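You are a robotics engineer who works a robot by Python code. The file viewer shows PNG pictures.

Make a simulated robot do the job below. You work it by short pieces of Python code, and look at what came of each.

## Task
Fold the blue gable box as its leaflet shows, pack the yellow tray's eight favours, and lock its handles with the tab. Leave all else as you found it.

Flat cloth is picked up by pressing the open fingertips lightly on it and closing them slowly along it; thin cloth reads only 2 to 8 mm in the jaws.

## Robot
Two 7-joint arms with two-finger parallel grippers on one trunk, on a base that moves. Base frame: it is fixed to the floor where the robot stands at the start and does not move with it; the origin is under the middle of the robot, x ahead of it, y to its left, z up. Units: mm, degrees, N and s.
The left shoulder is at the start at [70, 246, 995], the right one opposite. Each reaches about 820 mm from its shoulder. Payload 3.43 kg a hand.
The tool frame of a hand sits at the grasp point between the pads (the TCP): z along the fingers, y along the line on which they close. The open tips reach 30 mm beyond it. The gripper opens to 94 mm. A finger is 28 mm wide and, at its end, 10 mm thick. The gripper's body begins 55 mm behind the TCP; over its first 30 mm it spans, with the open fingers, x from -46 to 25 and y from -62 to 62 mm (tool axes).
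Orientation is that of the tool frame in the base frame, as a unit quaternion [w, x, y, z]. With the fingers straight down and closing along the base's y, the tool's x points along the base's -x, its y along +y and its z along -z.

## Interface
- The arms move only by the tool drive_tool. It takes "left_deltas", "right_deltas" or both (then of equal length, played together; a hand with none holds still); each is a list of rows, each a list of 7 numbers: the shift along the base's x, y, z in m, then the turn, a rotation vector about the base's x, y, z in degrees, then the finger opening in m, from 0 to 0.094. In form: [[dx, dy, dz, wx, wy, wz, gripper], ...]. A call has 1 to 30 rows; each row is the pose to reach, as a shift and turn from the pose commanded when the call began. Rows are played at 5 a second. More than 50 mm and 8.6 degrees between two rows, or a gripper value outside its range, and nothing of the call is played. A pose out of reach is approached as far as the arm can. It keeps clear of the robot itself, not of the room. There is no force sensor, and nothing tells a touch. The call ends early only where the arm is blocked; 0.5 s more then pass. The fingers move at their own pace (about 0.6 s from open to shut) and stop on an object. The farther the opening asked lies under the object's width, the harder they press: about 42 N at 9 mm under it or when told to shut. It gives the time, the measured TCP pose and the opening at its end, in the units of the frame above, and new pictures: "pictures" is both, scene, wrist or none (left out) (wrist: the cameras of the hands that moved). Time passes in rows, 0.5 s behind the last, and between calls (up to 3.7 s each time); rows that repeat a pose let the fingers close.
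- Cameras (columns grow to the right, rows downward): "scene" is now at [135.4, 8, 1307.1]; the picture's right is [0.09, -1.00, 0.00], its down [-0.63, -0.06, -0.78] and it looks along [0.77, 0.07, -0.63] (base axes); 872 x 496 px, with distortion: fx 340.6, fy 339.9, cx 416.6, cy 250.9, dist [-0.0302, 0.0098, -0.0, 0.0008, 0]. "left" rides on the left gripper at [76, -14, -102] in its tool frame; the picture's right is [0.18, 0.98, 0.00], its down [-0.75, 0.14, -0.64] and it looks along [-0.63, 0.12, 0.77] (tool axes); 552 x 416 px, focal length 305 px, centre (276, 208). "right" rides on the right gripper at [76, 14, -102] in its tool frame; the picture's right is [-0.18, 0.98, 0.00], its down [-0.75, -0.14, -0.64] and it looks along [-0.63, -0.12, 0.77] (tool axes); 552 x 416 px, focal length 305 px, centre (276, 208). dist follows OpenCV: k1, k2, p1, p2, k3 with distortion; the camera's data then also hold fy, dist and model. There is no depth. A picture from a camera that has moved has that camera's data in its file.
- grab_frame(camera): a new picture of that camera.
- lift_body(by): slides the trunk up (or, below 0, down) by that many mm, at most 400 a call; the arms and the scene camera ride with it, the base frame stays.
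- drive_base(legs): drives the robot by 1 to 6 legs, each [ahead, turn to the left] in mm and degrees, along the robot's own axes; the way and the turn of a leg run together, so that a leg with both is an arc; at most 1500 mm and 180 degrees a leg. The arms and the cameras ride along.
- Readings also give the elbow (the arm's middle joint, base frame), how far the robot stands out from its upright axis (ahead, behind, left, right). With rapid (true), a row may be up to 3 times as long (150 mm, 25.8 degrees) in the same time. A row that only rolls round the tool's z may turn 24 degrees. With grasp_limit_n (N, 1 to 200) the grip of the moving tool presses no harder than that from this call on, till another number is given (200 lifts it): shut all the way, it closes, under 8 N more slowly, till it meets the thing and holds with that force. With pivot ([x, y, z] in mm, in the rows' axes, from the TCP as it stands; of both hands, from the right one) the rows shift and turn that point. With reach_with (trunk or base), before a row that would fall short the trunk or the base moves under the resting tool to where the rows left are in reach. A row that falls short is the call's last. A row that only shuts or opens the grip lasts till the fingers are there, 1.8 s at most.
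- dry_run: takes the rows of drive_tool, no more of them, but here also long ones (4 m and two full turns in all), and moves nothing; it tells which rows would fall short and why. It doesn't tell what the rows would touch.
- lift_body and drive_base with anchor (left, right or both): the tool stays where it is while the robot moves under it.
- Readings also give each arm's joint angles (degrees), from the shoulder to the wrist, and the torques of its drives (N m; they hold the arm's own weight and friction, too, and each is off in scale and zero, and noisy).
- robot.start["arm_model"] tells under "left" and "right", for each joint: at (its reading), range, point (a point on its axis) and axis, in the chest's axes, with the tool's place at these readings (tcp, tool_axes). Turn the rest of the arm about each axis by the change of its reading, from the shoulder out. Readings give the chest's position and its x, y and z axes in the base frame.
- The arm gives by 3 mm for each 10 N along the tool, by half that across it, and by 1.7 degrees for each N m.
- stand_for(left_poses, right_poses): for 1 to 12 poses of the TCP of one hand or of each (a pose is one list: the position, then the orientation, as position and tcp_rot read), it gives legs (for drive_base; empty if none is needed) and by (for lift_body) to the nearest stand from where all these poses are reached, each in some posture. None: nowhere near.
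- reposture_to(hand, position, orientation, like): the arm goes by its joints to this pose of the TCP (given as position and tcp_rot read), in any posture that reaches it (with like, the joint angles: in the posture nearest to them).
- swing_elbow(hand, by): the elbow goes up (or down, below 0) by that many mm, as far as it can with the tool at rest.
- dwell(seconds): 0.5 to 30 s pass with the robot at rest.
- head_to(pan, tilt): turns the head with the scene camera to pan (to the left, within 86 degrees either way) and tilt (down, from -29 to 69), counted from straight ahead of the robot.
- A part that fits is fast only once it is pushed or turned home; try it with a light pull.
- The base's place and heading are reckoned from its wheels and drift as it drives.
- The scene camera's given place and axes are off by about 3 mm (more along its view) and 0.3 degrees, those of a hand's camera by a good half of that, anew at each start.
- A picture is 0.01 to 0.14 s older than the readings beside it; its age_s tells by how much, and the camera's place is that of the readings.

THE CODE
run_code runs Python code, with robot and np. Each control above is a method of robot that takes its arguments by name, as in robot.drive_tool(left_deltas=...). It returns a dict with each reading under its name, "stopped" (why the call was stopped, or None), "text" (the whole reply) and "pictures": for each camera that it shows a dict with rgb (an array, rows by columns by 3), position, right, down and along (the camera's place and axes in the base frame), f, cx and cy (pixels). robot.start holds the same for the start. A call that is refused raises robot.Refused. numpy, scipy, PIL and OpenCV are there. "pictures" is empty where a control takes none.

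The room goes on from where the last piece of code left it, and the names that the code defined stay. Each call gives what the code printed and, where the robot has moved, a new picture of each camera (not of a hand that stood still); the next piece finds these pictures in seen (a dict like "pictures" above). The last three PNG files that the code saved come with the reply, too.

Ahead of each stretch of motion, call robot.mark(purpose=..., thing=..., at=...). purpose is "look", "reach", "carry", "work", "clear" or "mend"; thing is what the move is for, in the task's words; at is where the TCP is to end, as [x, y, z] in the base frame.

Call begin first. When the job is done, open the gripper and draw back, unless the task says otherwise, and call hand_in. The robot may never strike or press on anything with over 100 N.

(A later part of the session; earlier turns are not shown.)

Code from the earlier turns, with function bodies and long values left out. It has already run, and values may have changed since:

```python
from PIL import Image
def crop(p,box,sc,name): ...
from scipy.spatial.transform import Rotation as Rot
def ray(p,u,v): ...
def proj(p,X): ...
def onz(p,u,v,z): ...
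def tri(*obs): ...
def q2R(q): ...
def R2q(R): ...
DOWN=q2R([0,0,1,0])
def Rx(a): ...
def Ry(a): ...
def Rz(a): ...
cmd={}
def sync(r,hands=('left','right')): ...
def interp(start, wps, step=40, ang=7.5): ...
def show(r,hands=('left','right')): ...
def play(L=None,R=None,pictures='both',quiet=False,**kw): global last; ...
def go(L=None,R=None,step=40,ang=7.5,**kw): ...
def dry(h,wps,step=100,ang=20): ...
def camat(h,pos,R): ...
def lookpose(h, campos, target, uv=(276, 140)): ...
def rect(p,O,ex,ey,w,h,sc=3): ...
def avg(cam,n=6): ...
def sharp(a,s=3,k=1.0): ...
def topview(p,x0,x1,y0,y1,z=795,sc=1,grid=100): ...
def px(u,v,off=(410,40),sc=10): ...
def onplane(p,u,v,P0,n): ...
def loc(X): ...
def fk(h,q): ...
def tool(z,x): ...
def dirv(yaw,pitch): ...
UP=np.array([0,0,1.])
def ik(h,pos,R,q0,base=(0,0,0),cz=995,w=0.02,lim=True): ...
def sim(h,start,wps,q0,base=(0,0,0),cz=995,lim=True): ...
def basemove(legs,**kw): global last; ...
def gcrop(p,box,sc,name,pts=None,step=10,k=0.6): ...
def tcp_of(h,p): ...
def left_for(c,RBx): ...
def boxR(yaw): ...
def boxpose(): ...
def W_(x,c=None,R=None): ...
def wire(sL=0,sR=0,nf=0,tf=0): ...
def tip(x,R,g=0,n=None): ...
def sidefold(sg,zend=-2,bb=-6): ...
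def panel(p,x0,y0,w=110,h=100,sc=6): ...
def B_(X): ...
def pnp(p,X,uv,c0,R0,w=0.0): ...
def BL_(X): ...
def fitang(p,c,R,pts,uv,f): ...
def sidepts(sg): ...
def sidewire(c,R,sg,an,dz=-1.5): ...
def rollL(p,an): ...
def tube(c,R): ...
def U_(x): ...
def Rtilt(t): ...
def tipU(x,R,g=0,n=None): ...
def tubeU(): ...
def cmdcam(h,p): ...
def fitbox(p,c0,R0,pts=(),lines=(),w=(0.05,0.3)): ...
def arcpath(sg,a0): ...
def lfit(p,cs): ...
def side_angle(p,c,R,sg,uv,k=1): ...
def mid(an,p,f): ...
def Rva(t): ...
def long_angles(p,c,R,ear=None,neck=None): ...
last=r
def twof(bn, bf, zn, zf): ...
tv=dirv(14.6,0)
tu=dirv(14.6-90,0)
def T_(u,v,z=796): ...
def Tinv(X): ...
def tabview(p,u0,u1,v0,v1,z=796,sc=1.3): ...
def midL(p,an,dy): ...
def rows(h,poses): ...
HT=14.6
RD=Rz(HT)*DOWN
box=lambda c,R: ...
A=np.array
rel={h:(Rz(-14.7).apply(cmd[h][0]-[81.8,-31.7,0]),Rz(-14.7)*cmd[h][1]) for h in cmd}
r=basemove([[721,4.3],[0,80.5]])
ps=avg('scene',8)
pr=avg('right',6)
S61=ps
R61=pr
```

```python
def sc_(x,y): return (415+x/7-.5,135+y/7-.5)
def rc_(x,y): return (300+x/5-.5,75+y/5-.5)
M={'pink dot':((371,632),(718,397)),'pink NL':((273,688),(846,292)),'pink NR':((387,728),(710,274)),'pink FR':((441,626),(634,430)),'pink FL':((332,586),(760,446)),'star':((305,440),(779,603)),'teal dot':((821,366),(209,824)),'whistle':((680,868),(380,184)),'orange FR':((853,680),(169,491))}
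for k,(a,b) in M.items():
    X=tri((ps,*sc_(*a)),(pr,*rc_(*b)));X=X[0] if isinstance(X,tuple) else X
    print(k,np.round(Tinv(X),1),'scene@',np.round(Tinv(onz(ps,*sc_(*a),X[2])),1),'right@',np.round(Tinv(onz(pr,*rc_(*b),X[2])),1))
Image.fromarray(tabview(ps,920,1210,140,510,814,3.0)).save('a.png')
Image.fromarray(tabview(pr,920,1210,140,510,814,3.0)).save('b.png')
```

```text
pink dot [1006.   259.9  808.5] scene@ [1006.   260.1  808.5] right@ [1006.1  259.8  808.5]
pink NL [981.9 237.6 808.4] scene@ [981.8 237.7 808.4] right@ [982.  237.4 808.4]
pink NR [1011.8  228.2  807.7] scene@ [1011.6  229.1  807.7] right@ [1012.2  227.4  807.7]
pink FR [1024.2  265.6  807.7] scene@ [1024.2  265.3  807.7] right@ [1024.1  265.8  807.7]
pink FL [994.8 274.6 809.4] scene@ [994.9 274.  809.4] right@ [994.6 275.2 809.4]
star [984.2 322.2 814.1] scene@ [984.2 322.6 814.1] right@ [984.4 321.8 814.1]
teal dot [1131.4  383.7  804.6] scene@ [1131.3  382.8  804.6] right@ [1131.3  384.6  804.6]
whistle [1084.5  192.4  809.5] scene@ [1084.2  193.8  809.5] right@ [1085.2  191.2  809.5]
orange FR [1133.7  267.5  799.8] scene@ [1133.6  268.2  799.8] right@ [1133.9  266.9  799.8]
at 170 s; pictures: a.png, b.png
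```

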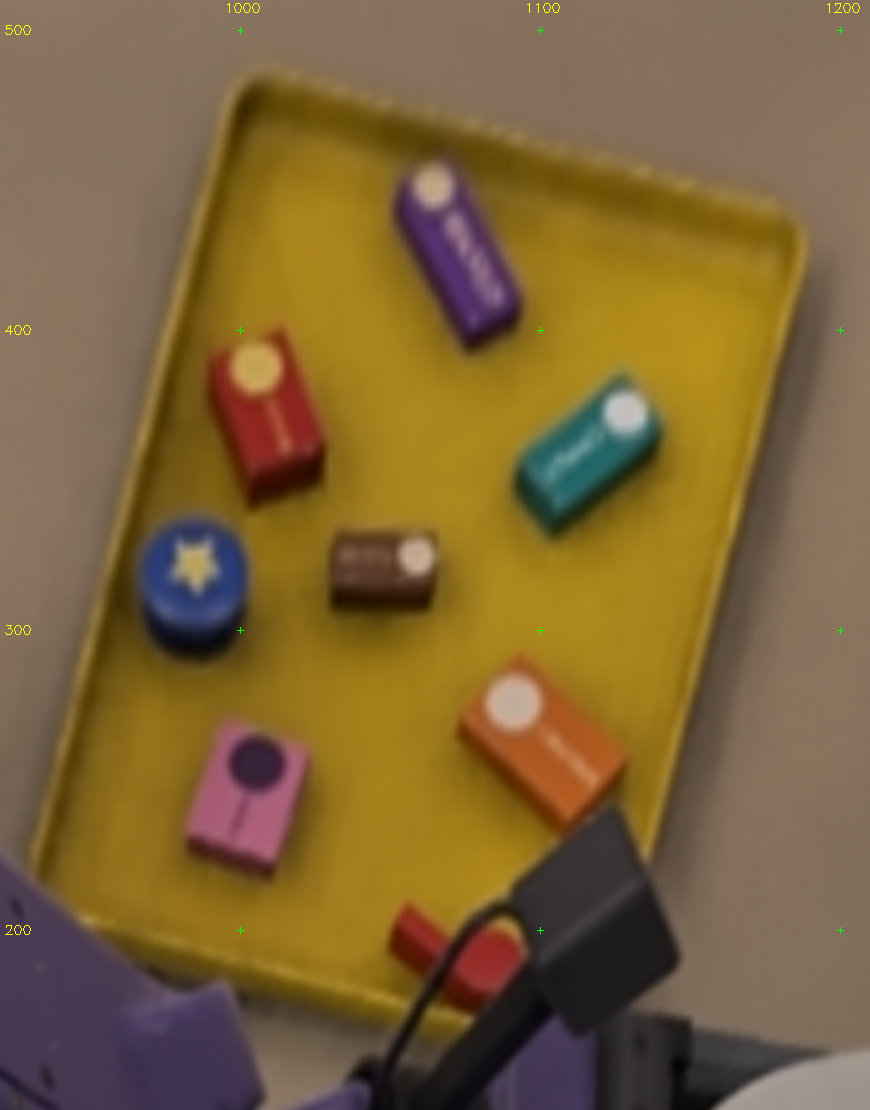

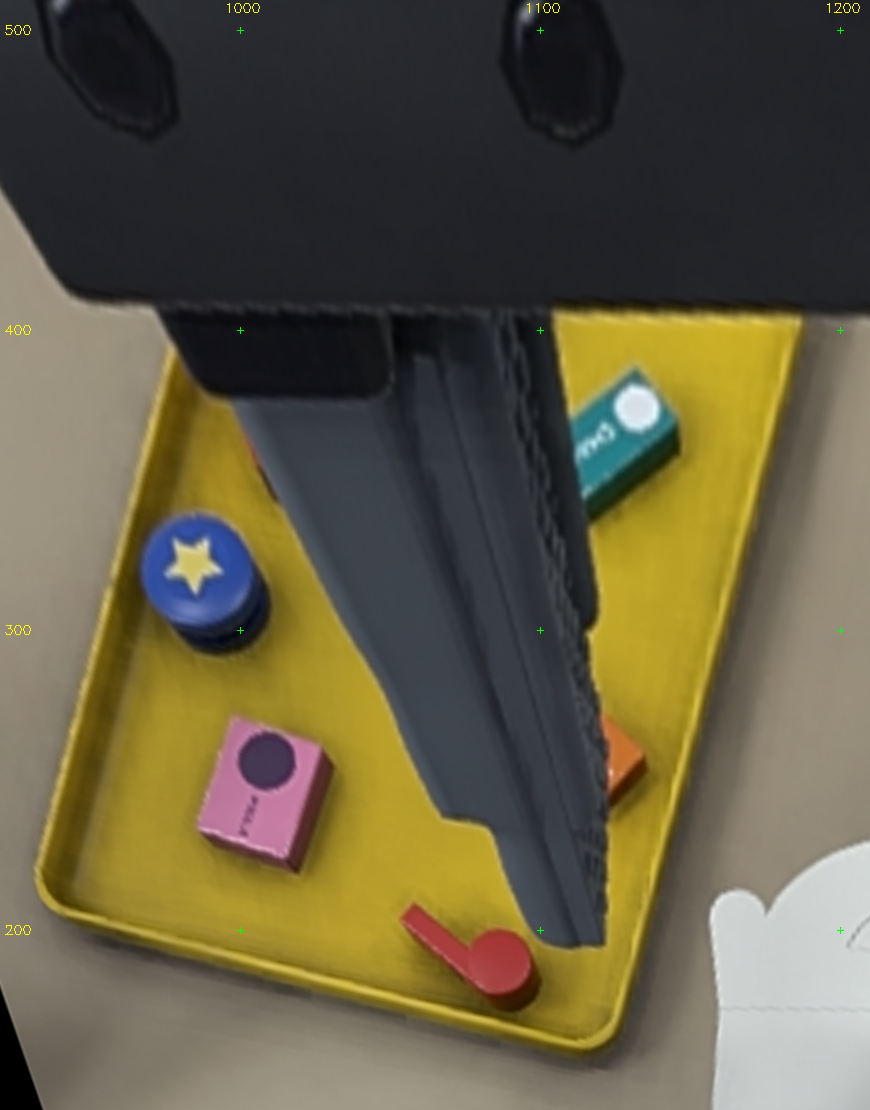

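```python
print(last['text'])
old={h:(np.array([81.8,-31.7,0])+Rz(14.7).apply(rel[h][0]),Rz(14.7)*rel[h][1]) for h in rel}
ax=np.array(last['chest axes']);hd=np.degrees(np.arctan2(ax[0,1],ax[0,0]));print(hd)
ch=np.array([*last['chest position'][:2],0]);ch0=np.array([82.7,-27.4,0])
for h in old:
    p=ch+Rz(hd-14.61).apply(old[h][0]-ch0);R=Rz(hd-14.61)*old[h][1]
    print(h,p,cmd[h][0],cmd[h][0]-p,np.degrees((cmd[h][1]*R.inv()).as_rotvec()), tcp_of(h,seen[h])[0]-p)
```

```text
time_s: 169.8
left_position: [694.3, -784.2, 902.7]
left_tcp_rot: [0.381, 0.618, -0.48, 0.492]
left_width: 77.5
left_joint angles: [146.4, -7.4, 43.3, 124.7, 136.5, -56.3, 26.1]
left_joint torques: [8.7, 8.81, 1.45, -3.01, 0.26, -0.83, 0.06]
left_elbow: [536.7, -453.7, 1217.3]
right_position: [781.6, -792.0, 1021.0]
right_tcp_rot: [-0.001, -0.124, 0.992, 0.003]
right_width: 64.3
right_joint angles: [159.0, 47.0, 48.9, 112.9, -10.2, -110.0, 85.1]
right_joint torques: [12.43, -1.71, 4.86, -6.32, 0.01, 0.18, 0.05]
right_elbow: [614.1, -1083.5, 1191.1]
trunk travel left (down, up): [-575.0, 265.0]
robot x, y, heading: [346.5, -695.7, 14.3]
stands out: [453.0, 272.0, 309.0, 522.0]
chest position: [344.9, -696.5, 995.4]
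chest axes: [[0.9686, 0.2486, -0.0001], [-0.2486, 0.9686, 0.0003], [0.0002, -0.0003, 1.0]]
head pan, tilt: [7.9, 54.0]
14.39477167975709
left [ 696.47 -786.44  903.29] [ 694.3 -784.2  902.7] [-2.17  2.24 -0.59] [ 0.03 -0.07  0.01] [-2.98  2.1  -2.66]
right [ 781.14 -794.55 1020.  ] [ 781.6 -792.  1021. ] [0.46 2.55 1.  ] [ 0.33  0.16 -0.13] [-1.17  2.81  2.52]
at 170 s; pictures: none, as the robot has not moved
```

```python
for h,g in(('left',0),('right',64)):
    cmd[h]=[ch+Rz(hd-14.61).apply(old[h][0]-ch0)+[-0.7,1.5,0],Rz(hd-14.61)*old[h][1],g]
BASE=(ch[0],ch[1],hd)
cU=T_(1245,68,800.3);RU=boxR(HT)
wl=left_for(cU,RU);print(wl[0],Tinv(wl[0]))
Lw=[(left_for(cU+[0,0,22],RU)[0],wl[1],0),(wl[0]+[0,0,5],wl[1],0),(wl[0],wl[1],0)]
Rw=[tipU([-25,25,160],RD,66,2),tipU([-4,8,105],RD,66,3)]
dry('left',Lw);dry('right',Rw+[tipU([-4,8,3],RD,66)])
robot.mark(purpose='carry',thing='blue gable box',at=list(map(float,wl[0])))
r=go(L=Lw,R=Rw,step=30)
print(last['left_joint torques'])
pr=avg('right',4);pl=avg('left',4);ps=avg('scene',4)
gcrop(cmdcam('right',pr),(0,0,552,416),2.4,'a.png',step=20,pts=box(cU,RU))
gcrop(ps,(470,200,780,440),4,'b.png',pts=box(cU,RU))
```

```text
[ 727.   -794.21  841.59] [1169.11   68.    841.59]
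every row is in reach
every row is in reach
left [727.4, -793.8, 841.1] w 77.5 z [0.24, -0.95, -0.22] x [0.05, -0.21, 0.98] J [130.0, -9.5, 40.4, 114.3, 131.8, -54.2, 19.1] elb [591.2, -446.9, 1155.2] err [ 0.4   0.41 -0.49]
right [753.2, -863.2, 937.1] w 66.2 z [-0.0, 0.01, -1.0] x [-0.97, -0.25, -0.0] J [150.8, 73.1, 52.5, 131.2, -24.4, -118.1, 94.0] elb [604.3, -1162.4, 1078.7] err [ 0.34 -1.43  1.8 ]
t 171.4 stopped None chest [343.7, -696.3, 994.1] base [346.5, -695.7, 14.2]
[8.4, 3.73, 0.45, -0.93, 0.11, 0.53, -0.03]
at 171 s; pictures: scene, right, left, a.png, b.png
```

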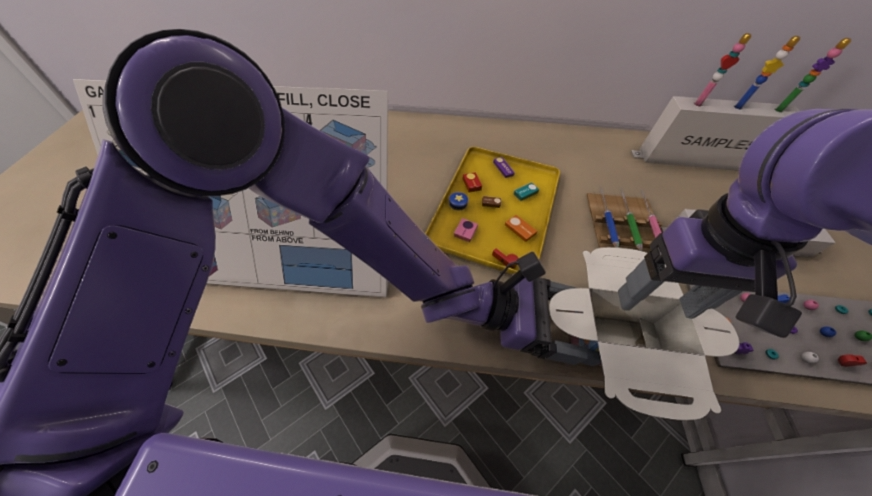

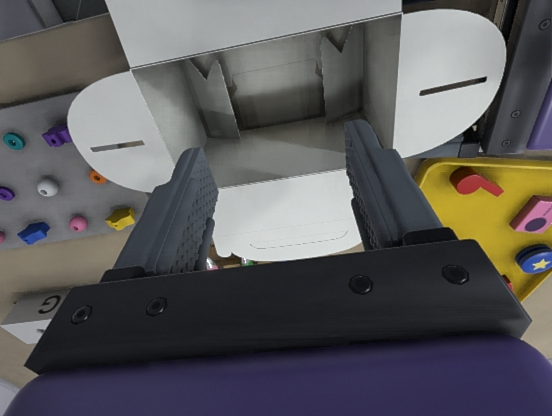

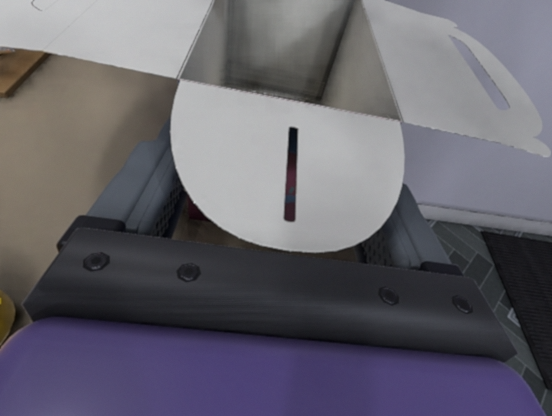

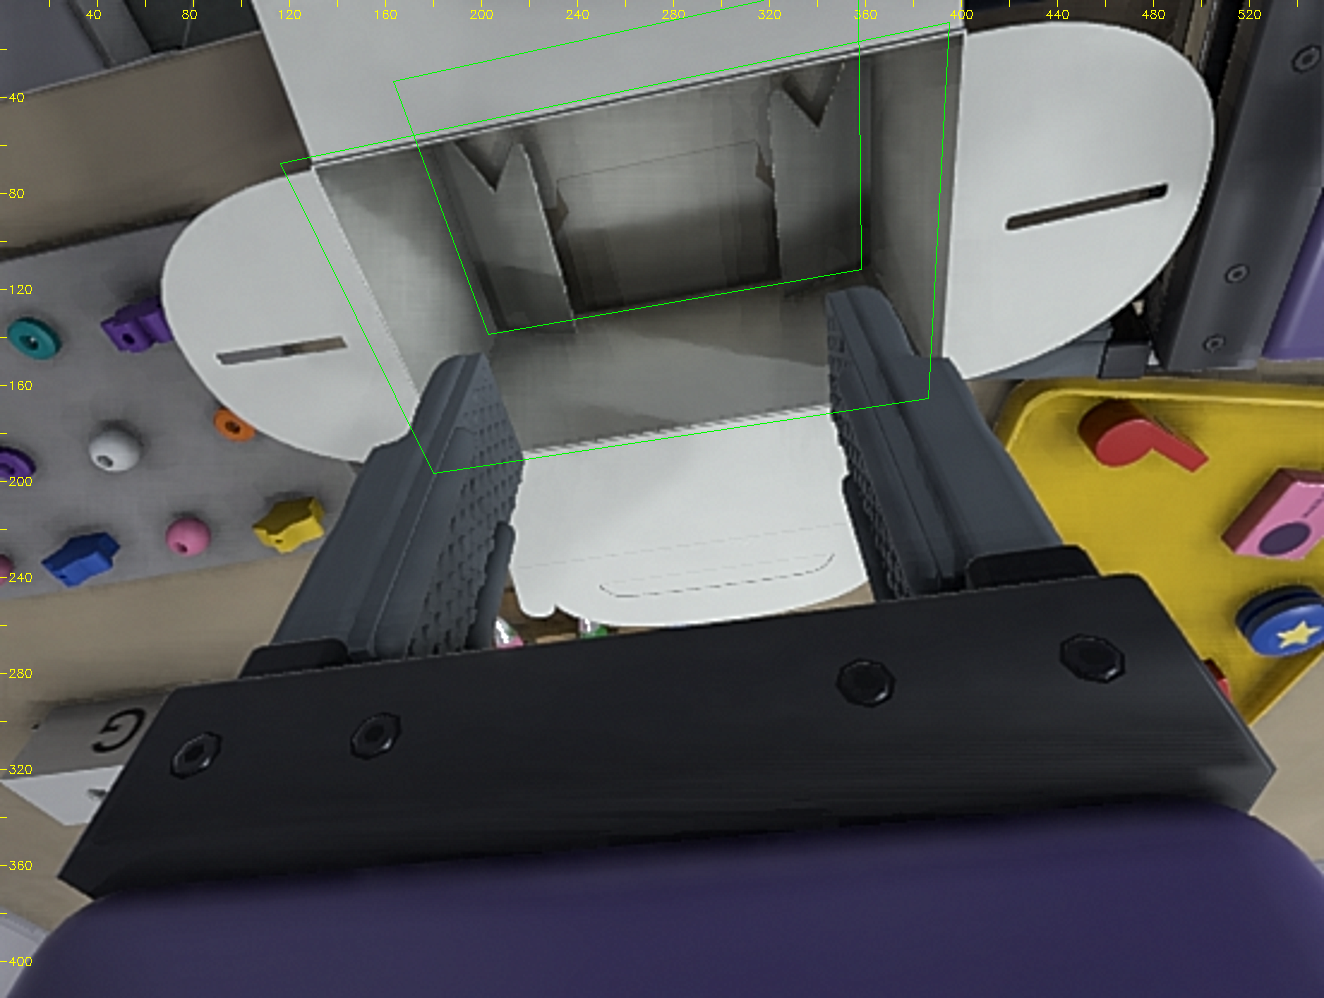

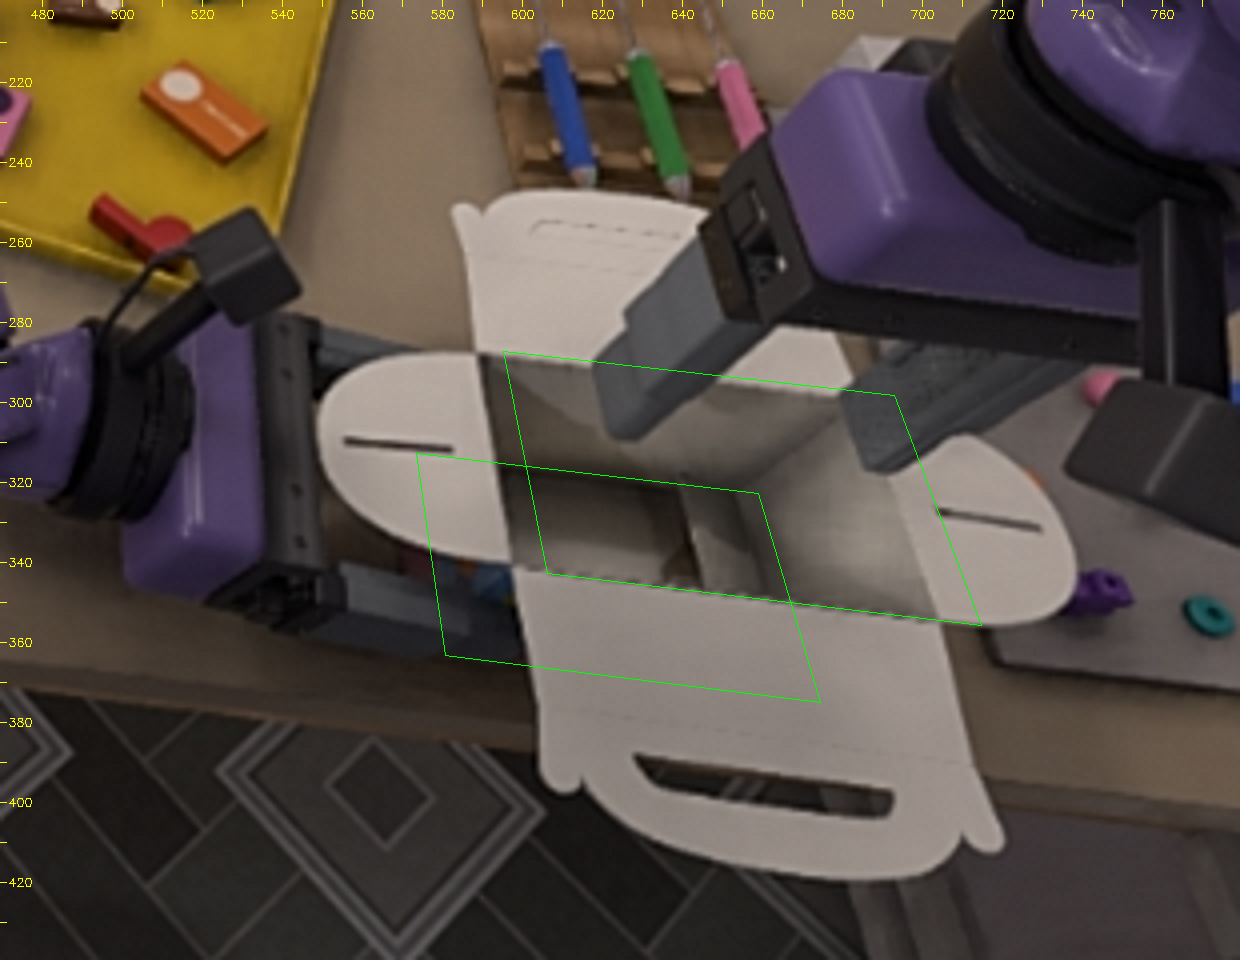

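```python
R62=pr;S62=ps
prc=cmdcam('right',pr)
gcrop(prc,(120,0,420,210),4.4,'a.png',step=10)
gcrop(prc,(410,140,552,310),6,'b.png',step=10)
print(tcp_of('right',pr)[0]-cmd['right'][0],np.degrees((tcp_of('right',pr)[1]*cmd['right'][1].inv()).as_rotvec()))
```

```text
[ 0.13 -0.79  3.09] [ 0.24  0.08 -0.53]
at 171 s; pictures: a.png, b.png
```

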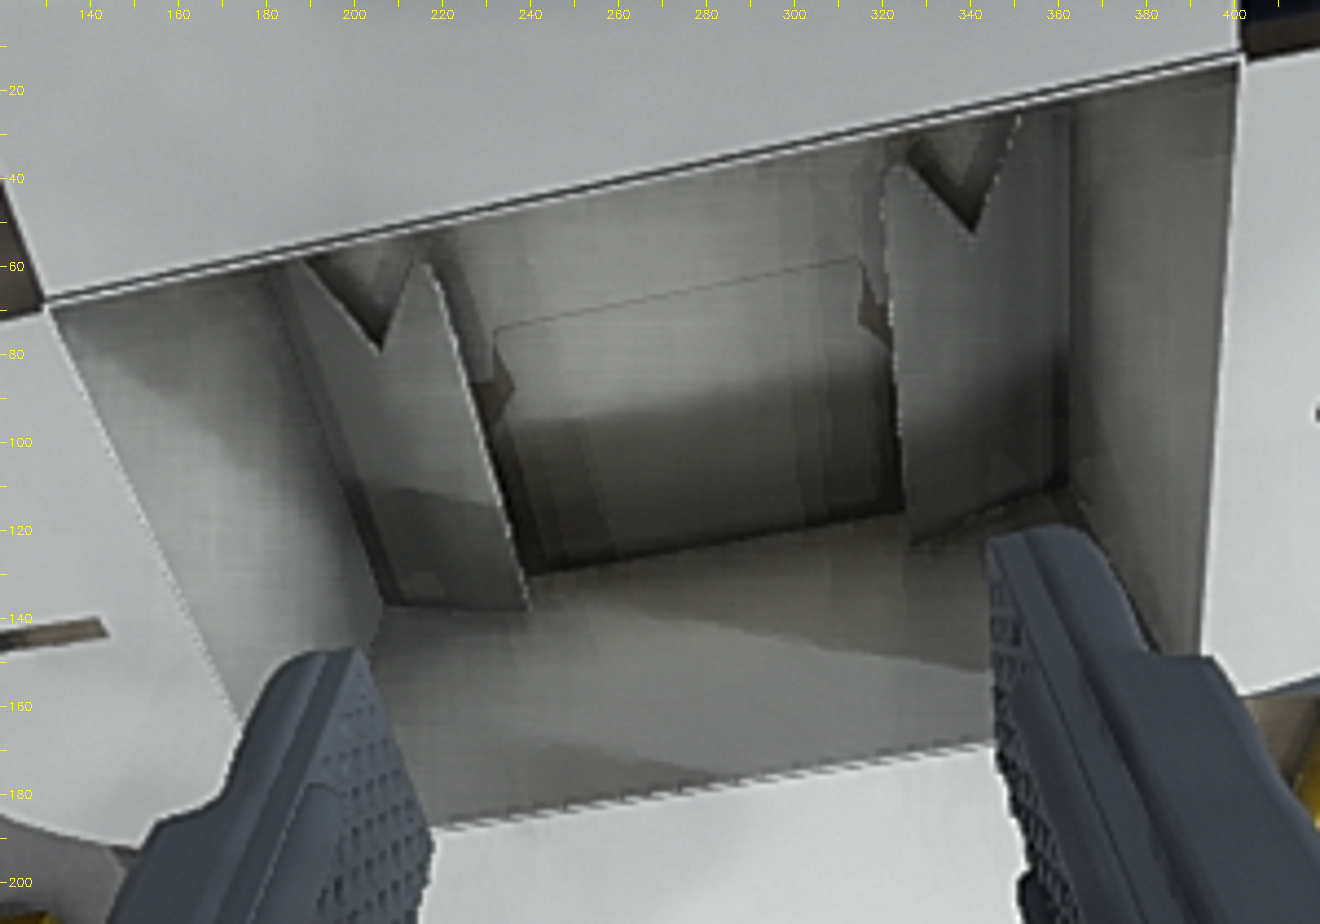

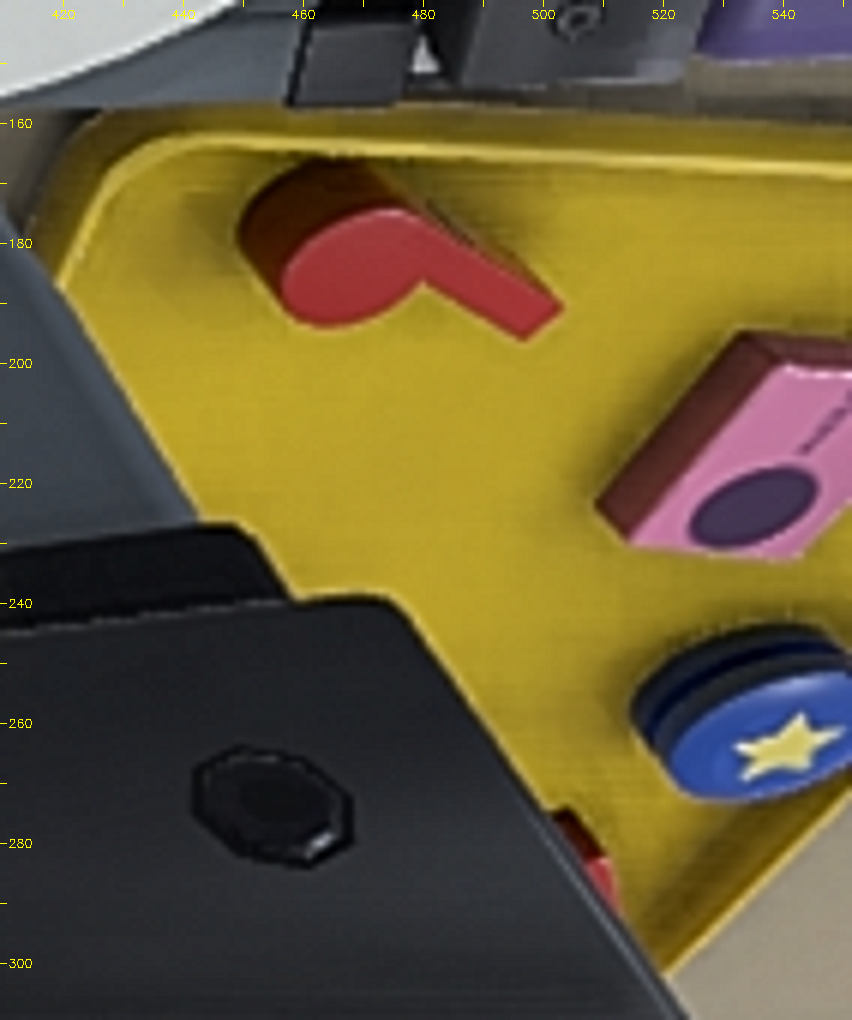

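```python
def a_(x,y): return A([120+x/4.4-.5,y/4.4-.5])
pts=[(A([63.9,-38.8,80.]),a_(50,308)),(A([-63.9,-38.8,80.]),a_(1238,67)),(A([-63.7,38.7,2.]),a_(1066,492)),(A([63.7,38.7,2.]),a_(383,606))]
lines=[(A([-65,39.3,80.]),A([0,39.3,80.]),a_(440,828)),(A([-65,39.3,80.]),A([0,39.3,80.]),a_(985,745)),(A([-63.9,0,80.]),A([-63.9,30,80.]),a_(1201,650)),(A([63.9,0,80.]),A([63.9,30,80.]),a_(238,718)),(A([-30,38.7,0.7]),A([30,38.7,0.7]),a_(530,576)),(A([-30,38.7,0.7]),A([30,38.7,0.7]),a_(900,513))]
for nm,p_ in(('read',pr),('cmd',prc)):
    c1,R1=fitbox(p_,cU,RU,pts,lines);print(nm,Tinv(c1))
def b_(x,y): return (410+x/6-.5,140+y/6-.5)
for k,(a,b) in {'pink dot':((718,397),(753,507)),'pink NR':((710,274),(782,366)),'pink FR':((634,430),(632,543)),'pink NR bot':((697,256),(738,331)),'pink FR bot':((618,409),(595,504)),'star':((779,603),(786,747)),'whistle':((380,184),(352,268)),'wh tip a':((537,219),(564,307)),'wh tip b':((514,248),(525,341))}.items():
    X,e=tri((R61,*rc_(*a)),(R62,*b_(*b)));print(k,np.round(Tinv(X),1),e)
```

```text
shift [-3.58  0.8   0.68] turn [-0.37 -0.29 -0.94] res [ 0.05 -0.74  0.22 -0.6  -0.97 -0.84  1.16 -0.39  1.52  1.46 -1.33  0.5   0.19  0.01]
read [1241.42   68.8   800.98]
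shift [-3.72  0.91 -2.4 ] turn [-0.36 -0.54 -0.42] res [ 0.05 -0.75  0.22 -0.6  -0.97 -0.84  1.17 -0.39  1.52  1.47 -1.34  0.49  0.18  0.01]
cmd [1241.28   68.91  797.9 ]
pink dot [1009.9  255.8  815.2] [0.7, 0.7]
pink NR [1016.6  223.2  815.8] [0.6, 0.6]
pink FR [1027.9  260.7  815.5] [0.4, 0.4]
pink NR bot [1014.5  225.5  803.7] [1.2, 1.2]
pink FR bot [1027.7  261.4  804.9] [0.6, 0.6]
star [989.  315.9 821.3] [0.6, 0.6]
whistle [1088.   188.   817.8] [1.0, 1.0]
wh tip a [1055.4  201.7  818.3] [0.7, 0.7]
wh tip b [1059.8  207.2  818.7] [0.7, 0.7]
at 171 s; pictures: none, as the robot has not moved
```

```python
cU=T_(1241.3,68.9,799.5);RU=boxR(HT-0.5);RD=Rz(HT-0.5)*DOWN
offs=[]
for a,X in (((371,632),(1009.9,255.8,815.2)),((387,728),(1016.6,223.2,815.6)),((441,626),(1027.9,260.7,815.5)),((305,440),(989,315.9,821.3))):
    offs.append(A(X)-Tinv(onz(S61,*sc_(*a),X[2])))
print(np.round(offs,1));off=np.mean(offs,0)
F={'pink':([(332,586),(441,626),(387,728),(273,688)],2,(383,747)),
'orange':([(706,562),(853,678),(779,733),(632,614)],2,(775,747)),
'brown':([(478,431),(603,437),(599,487),(472,480)],2,(594,508)),
'teal':([(815,334),(869,376),(745,440),(695,400)],2,(743,461)),
'red':([(336,272),(423,262),(468,357),(376,370)],3,(377,399)),
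'purple':([(553,170),(608,155),(696,262),(638,280)],3,(637,298))}
FAV={}
for k,(cs,i,b) in F.items():
    B=Tinv(onz(S61,*sc_(*b),803.5))
    zs=np.arange(806,830,0.25);z=zs[np.argmin([np.linalg.norm((Tinv(onz(S61,*sc_(*cs[i]),z))-B)[:2]) for z in zs])]
    C=A([Tinv(onz(S61,*sc_(*c),z))+off for c in cs]);e1=((C[1]-C[0])+(C[2]-C[3]))[:2]/2;e2=((C[3]-C[0])+(C[2]-C[1]))[:2]/2
    if np.linalg.norm(e1)<np.linalg.norm(e2): e1,e2=e2,e1
    FAV[k]=dict(c=C.mean(0),L=np.linalg.norm(e1),W=np.linalg.norm(e2),ax=np.degrees(np.arctan2(e1[1],e1[0]))%180,h=z-803.5)
    print(k,np.round(C.mean(0),1),'L %.1f W %.1f axis %.0f / %.0f h %.1f'%(FAV[k]['L'],FAV[k]['W'],FAV[k]['ax'],(np.degrees(np.arctan2(e2[1],e2[0]))+90)%180,FAV[k]['h']))
FAV['blue']=dict(c=A([989.5,315.5,821.3]),L=36,W=36,ax=150,h=18)
FAV['whistle']=dict(c=A([1087,189,818.5]),L=48,W=22,ax=138,h=15)
```

```text
[[4.4 1.5 0. ]
 [5.7 0.4 0. ]
 [4.6 2.2 0. ]
 [5.1 0.6 0. ]]
pink [1007.8  250.   811.5] L 38.6 W 30.8 axis 71 / 72 h 8.0
orange [1107.2  269.3  809. ] L 50.9 W 29.2 axis 136 / 137 h 5.5
brown [1053.5  327.7  811.8] L 34.7 W 19.4 axis 4 / 176 h 8.2
teal [1122.2  366.3  811.2] L 47.9 W 20.3 axis 41 / 43 h 7.8
red [1013.3  378.   814.5] L 41.7 W 26.8 axis 109 / 108 h 11.0
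purple [1078.9  436.1  810.2] L 53.3 W 19.9 axis 118 / 120 h 6.8
at 171 s; pictures: none, as the robot has not moved
```

```python
for k,(cs,i,b) in F.items():
    z=FAV[k]['h']+803.5+4
    FAV[k]['c']=A([Tinv(onz(S61,*sc_(*c),z))+off for c in cs]).mean(0);FAV[k]['h']=z-803.5
FAV['brown']['ax']=0
def Rj(psi,tilt=0,tdir=None):
    # jaws along table direction psi (deg from +u), top of the hand leaning by tilt toward table direction tdir
    R=Rz(HT+psi)*DOWN
    if tilt:
        d=np.cos(np.radians(tdir))*tu+np.sin(np.radians(tdir))*tv
        R=Rot.from_rotvec(np.cross(UP,d)*np.radians(tilt))*R
    return R
def tipT(x,R,g,n=None):
    p=T_(*x)-30*R.apply([0,0,1]);return (p,R,g) if n is None else (p,R,g,n)
f=FAV['teal'];Rg=Rj(f['ax']-90)
robot.mark(purpose='work',thing='blue gable box (side base flaps)',at=list(map(float,tipU([0,8,2],RD)[0])))
W1=[tipU([0,8,85],RD,66),tipU([0,8,25],RD,66,2),tipU([0,8,2],RD,66,3),tipU([0,8,2],RD,66,1)]
W2=[tipU([0,8,95],RD,60,3),tipT([1215,150,905],Rj(-15),50),tipT([f['c'][0]+8,f['c'][1]-15,880],Rg,42),tipT([f['c'][0],f['c'][1],845],Rg,42)]
dry('right',W1+W2)
r=go(R=W1,pictures='wrist');print(last['right_joint torques'])
gcrop(r['pictures']['right'],(0,0,552,416),2,'a.png',step=20)
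robot.mark(purpose='reach',thing='teal favour',at=list(map(float,tipT([*f['c'][:2],806],Rg,0)[0])))
r=go(R=W2,step=42,ang=8)
pr=avg('right',4);ps=avg('scene',4)
Image.fromarray(tabview(pr,960,1210,200,510,815,3.5)).save('b.png')
gcrop(ps,(470,200,780,440),4,'c.png')
print({k:np.round(v['c'],1) for k,v in FAV.items()})
```

```text
every row is in reach
right [754.7, -861.4, 832.8] w 66.2 z [-0.0, 0.0, -1.0] x [-0.97, -0.25, -0.0] J [138.8, 76.2, 45.5, 136.8, -48.5, -102.1, 87.7] elb [611.4, -1167.9, 1048.9] err [0.87 0.5  1.3 ]
t 173.1 stopped None chest [343.8, -696.4, 994.0] base [346.5, -695.7, 14.2]
[9.89, -3.48, 5.56, -1.09, -0.04, 0.24, 0.07]
right [1000.8, -669.7, 878.0] w 44.4 z [0.0, 0.01, -1.0] x [-0.82, 0.57, -0.0] J [113.6, 12.5, 54.3, 52.4, -23.0, -98.7, 109.1] elb [745.8, -889.5, 1094.8] err [1.51 3.87 3.  ]
t 176.6 stopped None chest [343.4, -694.6, 994.0] base [346.5, -695.7, 14.2]
{'pink': array([1007.5,  246.6,  815.5]), 'orange': array([1106.1,  265.8,  813. ]), 'brown': array([1052.8,  323.7,  815.8]), 'teal': array([1121. ,  361.9,  815.2]), 'red': array([1013. ,  373.5,  818.5]), 'purple': array([1078. ,  431.2,  814.2]), 'blue': array([989.5, 315.5, 821.3]), 'whistle': array([1087. ,  189. ,  818.5])}
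at 177 s; pictures: scene, right, a.png, b.png, c.png
```

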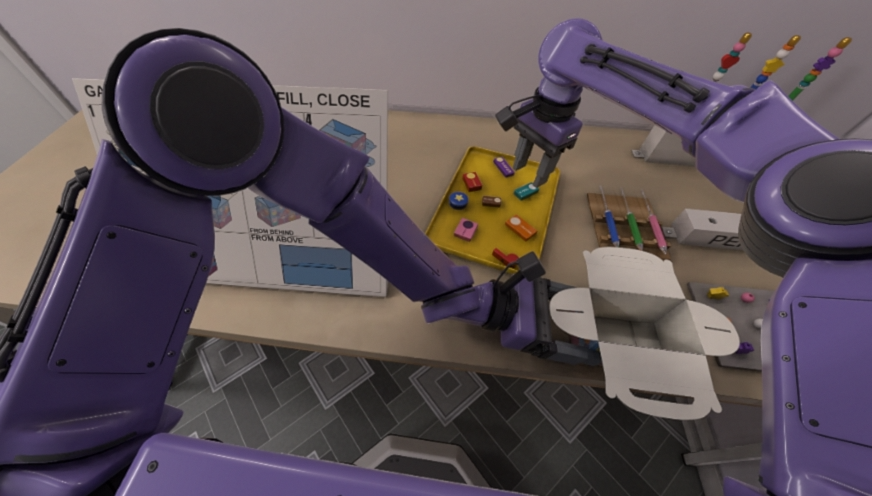

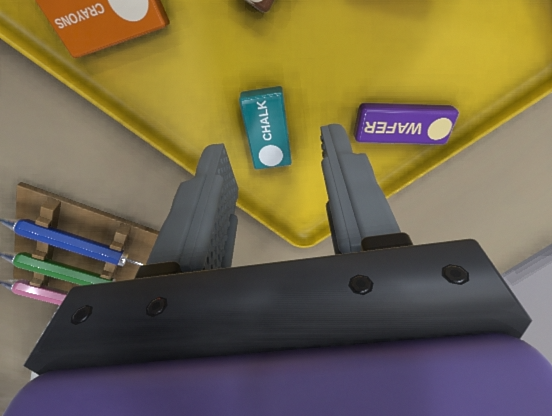

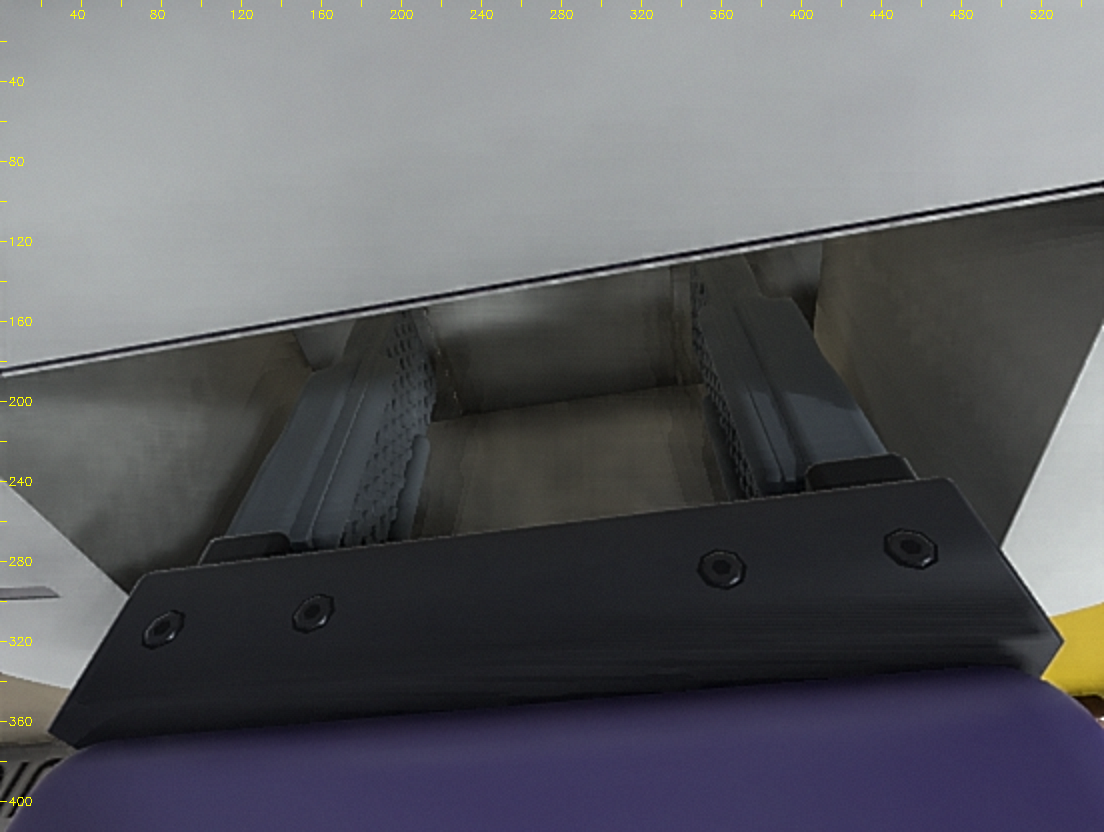

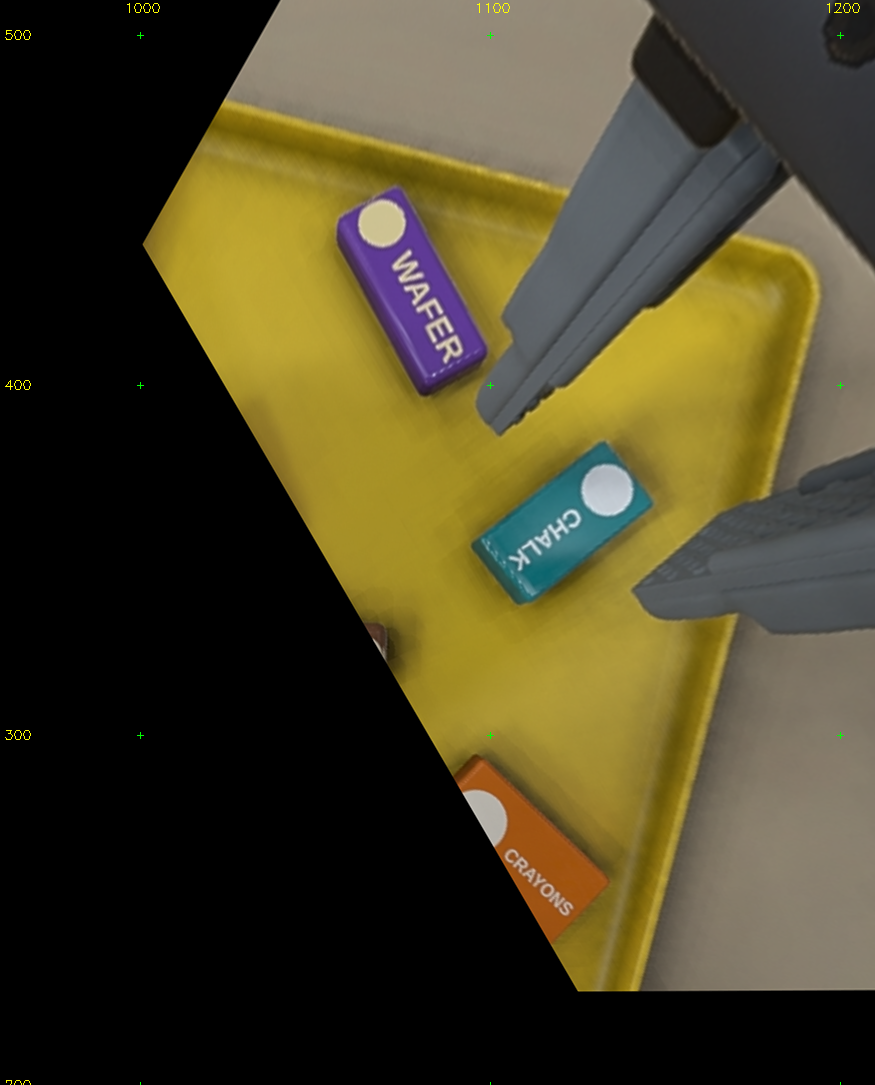

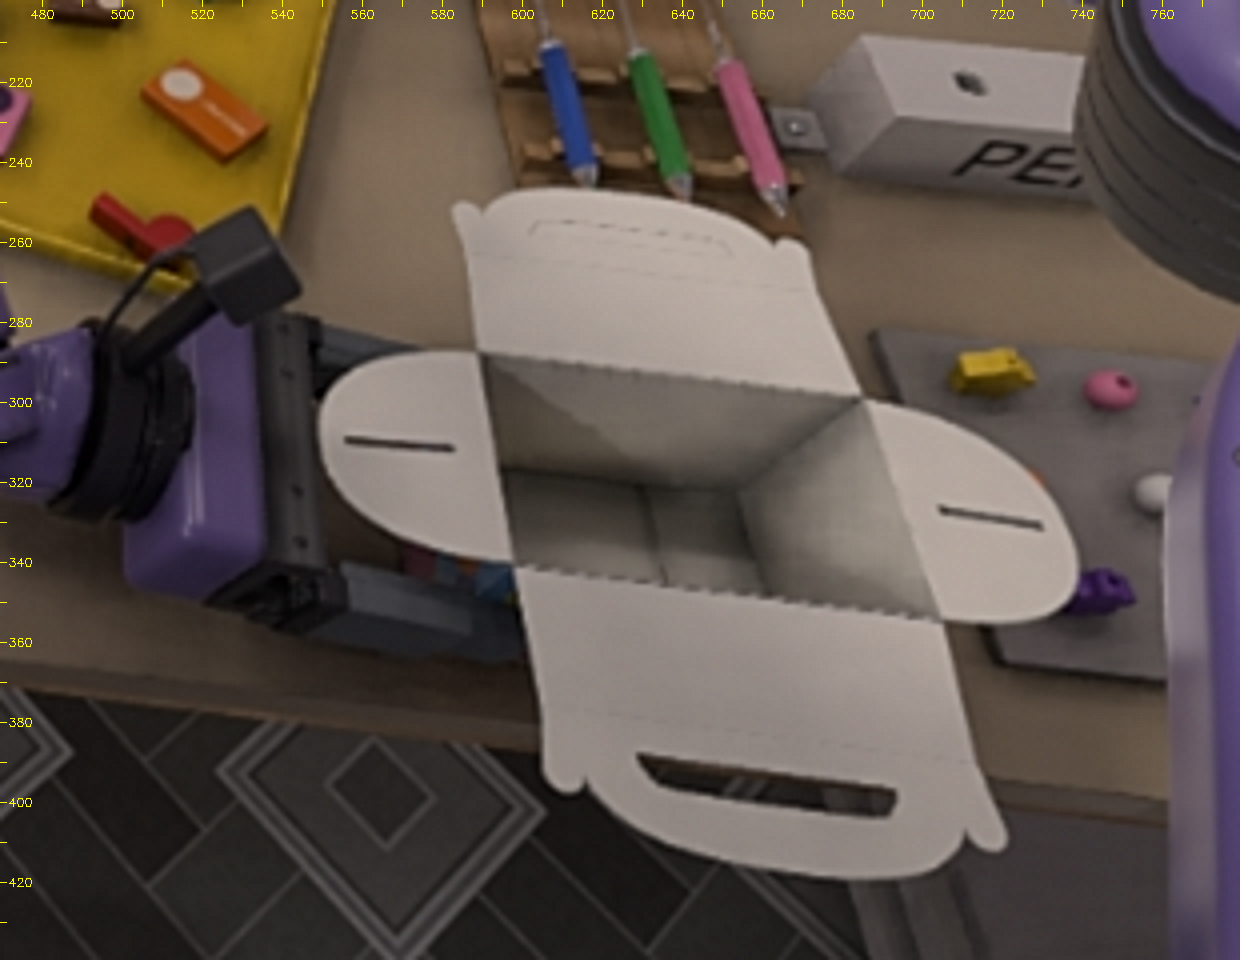

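```python
def pick(k,Rg,uv,z=804.5,g=None,force=12):
    g=cmd['right'][2] if g is None else g
    w=tipT([*uv,z],Rg,g)
    robot.mark(purpose='reach',thing=k+' favour',at=list(map(float,w[0])))
    zc=(cmd['right'][0]+30*cmd['right'][1].apply([0,0,1]))[2]
    P=interp(cmd['right'],[tipT([*uv,z+10],Rg,g),w],35,7)+[(w[0],Rg,0)]
    r=play(R=P,pictures='none',grasp_limit_n=force)
    return r
def place(k,x,y,z,psi,gopen,via=None):
    Rb=Rj(psi-0.5);R0=cmd['right'][1];t0=Tinv(cmd['right'][0]+30*R0.apply([0,0,1]))
    tb=Tinv(U_([x,y,0]));dR=(Rb*R0.inv()).as_rotvec()
    mid=A([tb[0]-12,tb[1]+75]) if via is None else A(via)
    s=np.linalg.norm(mid-t0[:2])/(np.linalg.norm(mid-t0[:2])+np.linalg.norm(tb[:2]-mid))
    q=t0[:2]+(mid-t0[:2])*0.3
    Ri=lambda t:Rot.from_rotvec(dR*t)*R0
    W=[tipT([*t0[:2],t0[2]+28],R0,0),tipT([*q,882],Ri(0.3*s),0),tipT([*(t0[:2]+(mid-t0[:2])*0.6),903],Ri(0.6*s),0),tipT([*mid,905],Ri(s),0),tipT([tb[0],tb[1]+4,899],Rb,0),tipU([x,y,80],Rb,0),tipU([x,y,z+12],Rb,0),tipU([x,y,z],Rb,0)]
    robot.mark(purpose='carry',thing=k+' favour',at=list(map(float,W[-1][0])))
    P=interp(cmd['right'],W,44,8.3)
    return play(R=P+[P[-1]],pictures='none',quiet=True),(x,y,z,Rb,gopen)
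def leave(st,k,Rg,uv,g,zp=845,via=None):
    x,y,z,Rb,go_=st
    p=tipU([x,y,z],Rb,go_)
    robot.mark(purpose='clear',thing='packed favour',at=list(map(float,tipU([x,y,98],Rb)[0])))
    P=[p]+interp(p,[tipU([x,y,z+15],Rb,go_),tipU([x,y,98],Rb,go_)],44)
    tb=Tinv(U_([x,y,0]));dR=(Rg*Rb.inv()).as_rotvec();Ri=lambda t:Rot.from_rotvec(dR*t)*Rb
    mid=A([tb[0]-20,tb[1]+90]) if via is None else A(via);uv=A(uv,float)
    s=np.linalg.norm(mid-tb[:2])/(np.linalg.norm(mid-tb[:2])+np.linalg.norm(uv-mid))
    r=play(R=P,pictures='wrist',quiet=True);inside=r['pictures']['right']
    robot.mark(purpose='reach',thing=k+' favour',at=list(map(float,tipT([*uv,805],Rg,0)[0])))
    W=[tipT([*mid,905],Ri(s),(g+go_)/2),tipT([*(mid+(uv-mid)*0.55),898],Ri(s+(1-s)*0.6),g),tipT([*(mid+(uv-mid)*0.93),868],Rg,g),tipT([*uv,zp],Rg,g)]
    r=go(R=W,step=44,ang=8.3)
    return r,inside
r=pick('teal',Rg,(1123,361))
w=r['right_width'];assert 15<w<26,w
r,st=place('teal',30,0,3.3+2.5+0.5,0,w+8);show(r,['right']);assert 15<r['right_width']<26
Rg=Rj(29,12,-61)
r,inside=leave(st,'purple',Rg,(1079,429),42)
gcrop(inside,(0,0,552,416),2,'a.png',step=20)
pr=avg('right',3)
Image.fromarray(tabview(pr,960,1210,250,510,815,3.5)).save('b.png')
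print(Tinv(A(r['right_position'])+30*q2R(r['right_tcp_rot']).apply([0,0,1])))
```

```text
right [1001.4, -673.3, 835.9] w 23.3 z [0.01, 0.0, -1.0] x [-0.82, 0.57, -0.0] J [111.5, 13.5, 51.9, 55.7, -26.2, -91.9, 107.1] elb [749.9, -892.9, 1082.8] err [2.48 2.44 1.4 ]
t 179.3 stopped None chest [343.4, -694.6, 994.0] base [346.5, -695.7, 14.2]
right [754.6, -893.1, 838.8] w 23.2 z [0.0, 0.0, -1.0] x [-0.97, -0.24, -0.0] J [145.2, 85.1, 41.1, 137.6, -46.6, -111.1, 87.1] elb [586.1, -1181.1, 1018.2] err [ 1.22 -0.15  3.  ]
t 182.7 stopped None chest [345.4, -695.4, 994.4] base [346.5, -695.7, 14.2]
right [1050.1, -620.0, 875.5] w 42.4 z [0.14, 0.15, -0.98] x [-0.71, -0.67, -0.2] J [102.0, 4.3, 70.6, 31.5, -38.2, -94.8, 24.8] elb [749.3, -839.9, 1043.2] err [0.99 0.32 1.16]
t 187.4 stopped None chest [345.3, -695.5, 994.0] base [346.5, -695.8, 14.2]
[1078.74  429.71  846.12]
at 187 s; pictures: scene, right, a.png, b.png
```

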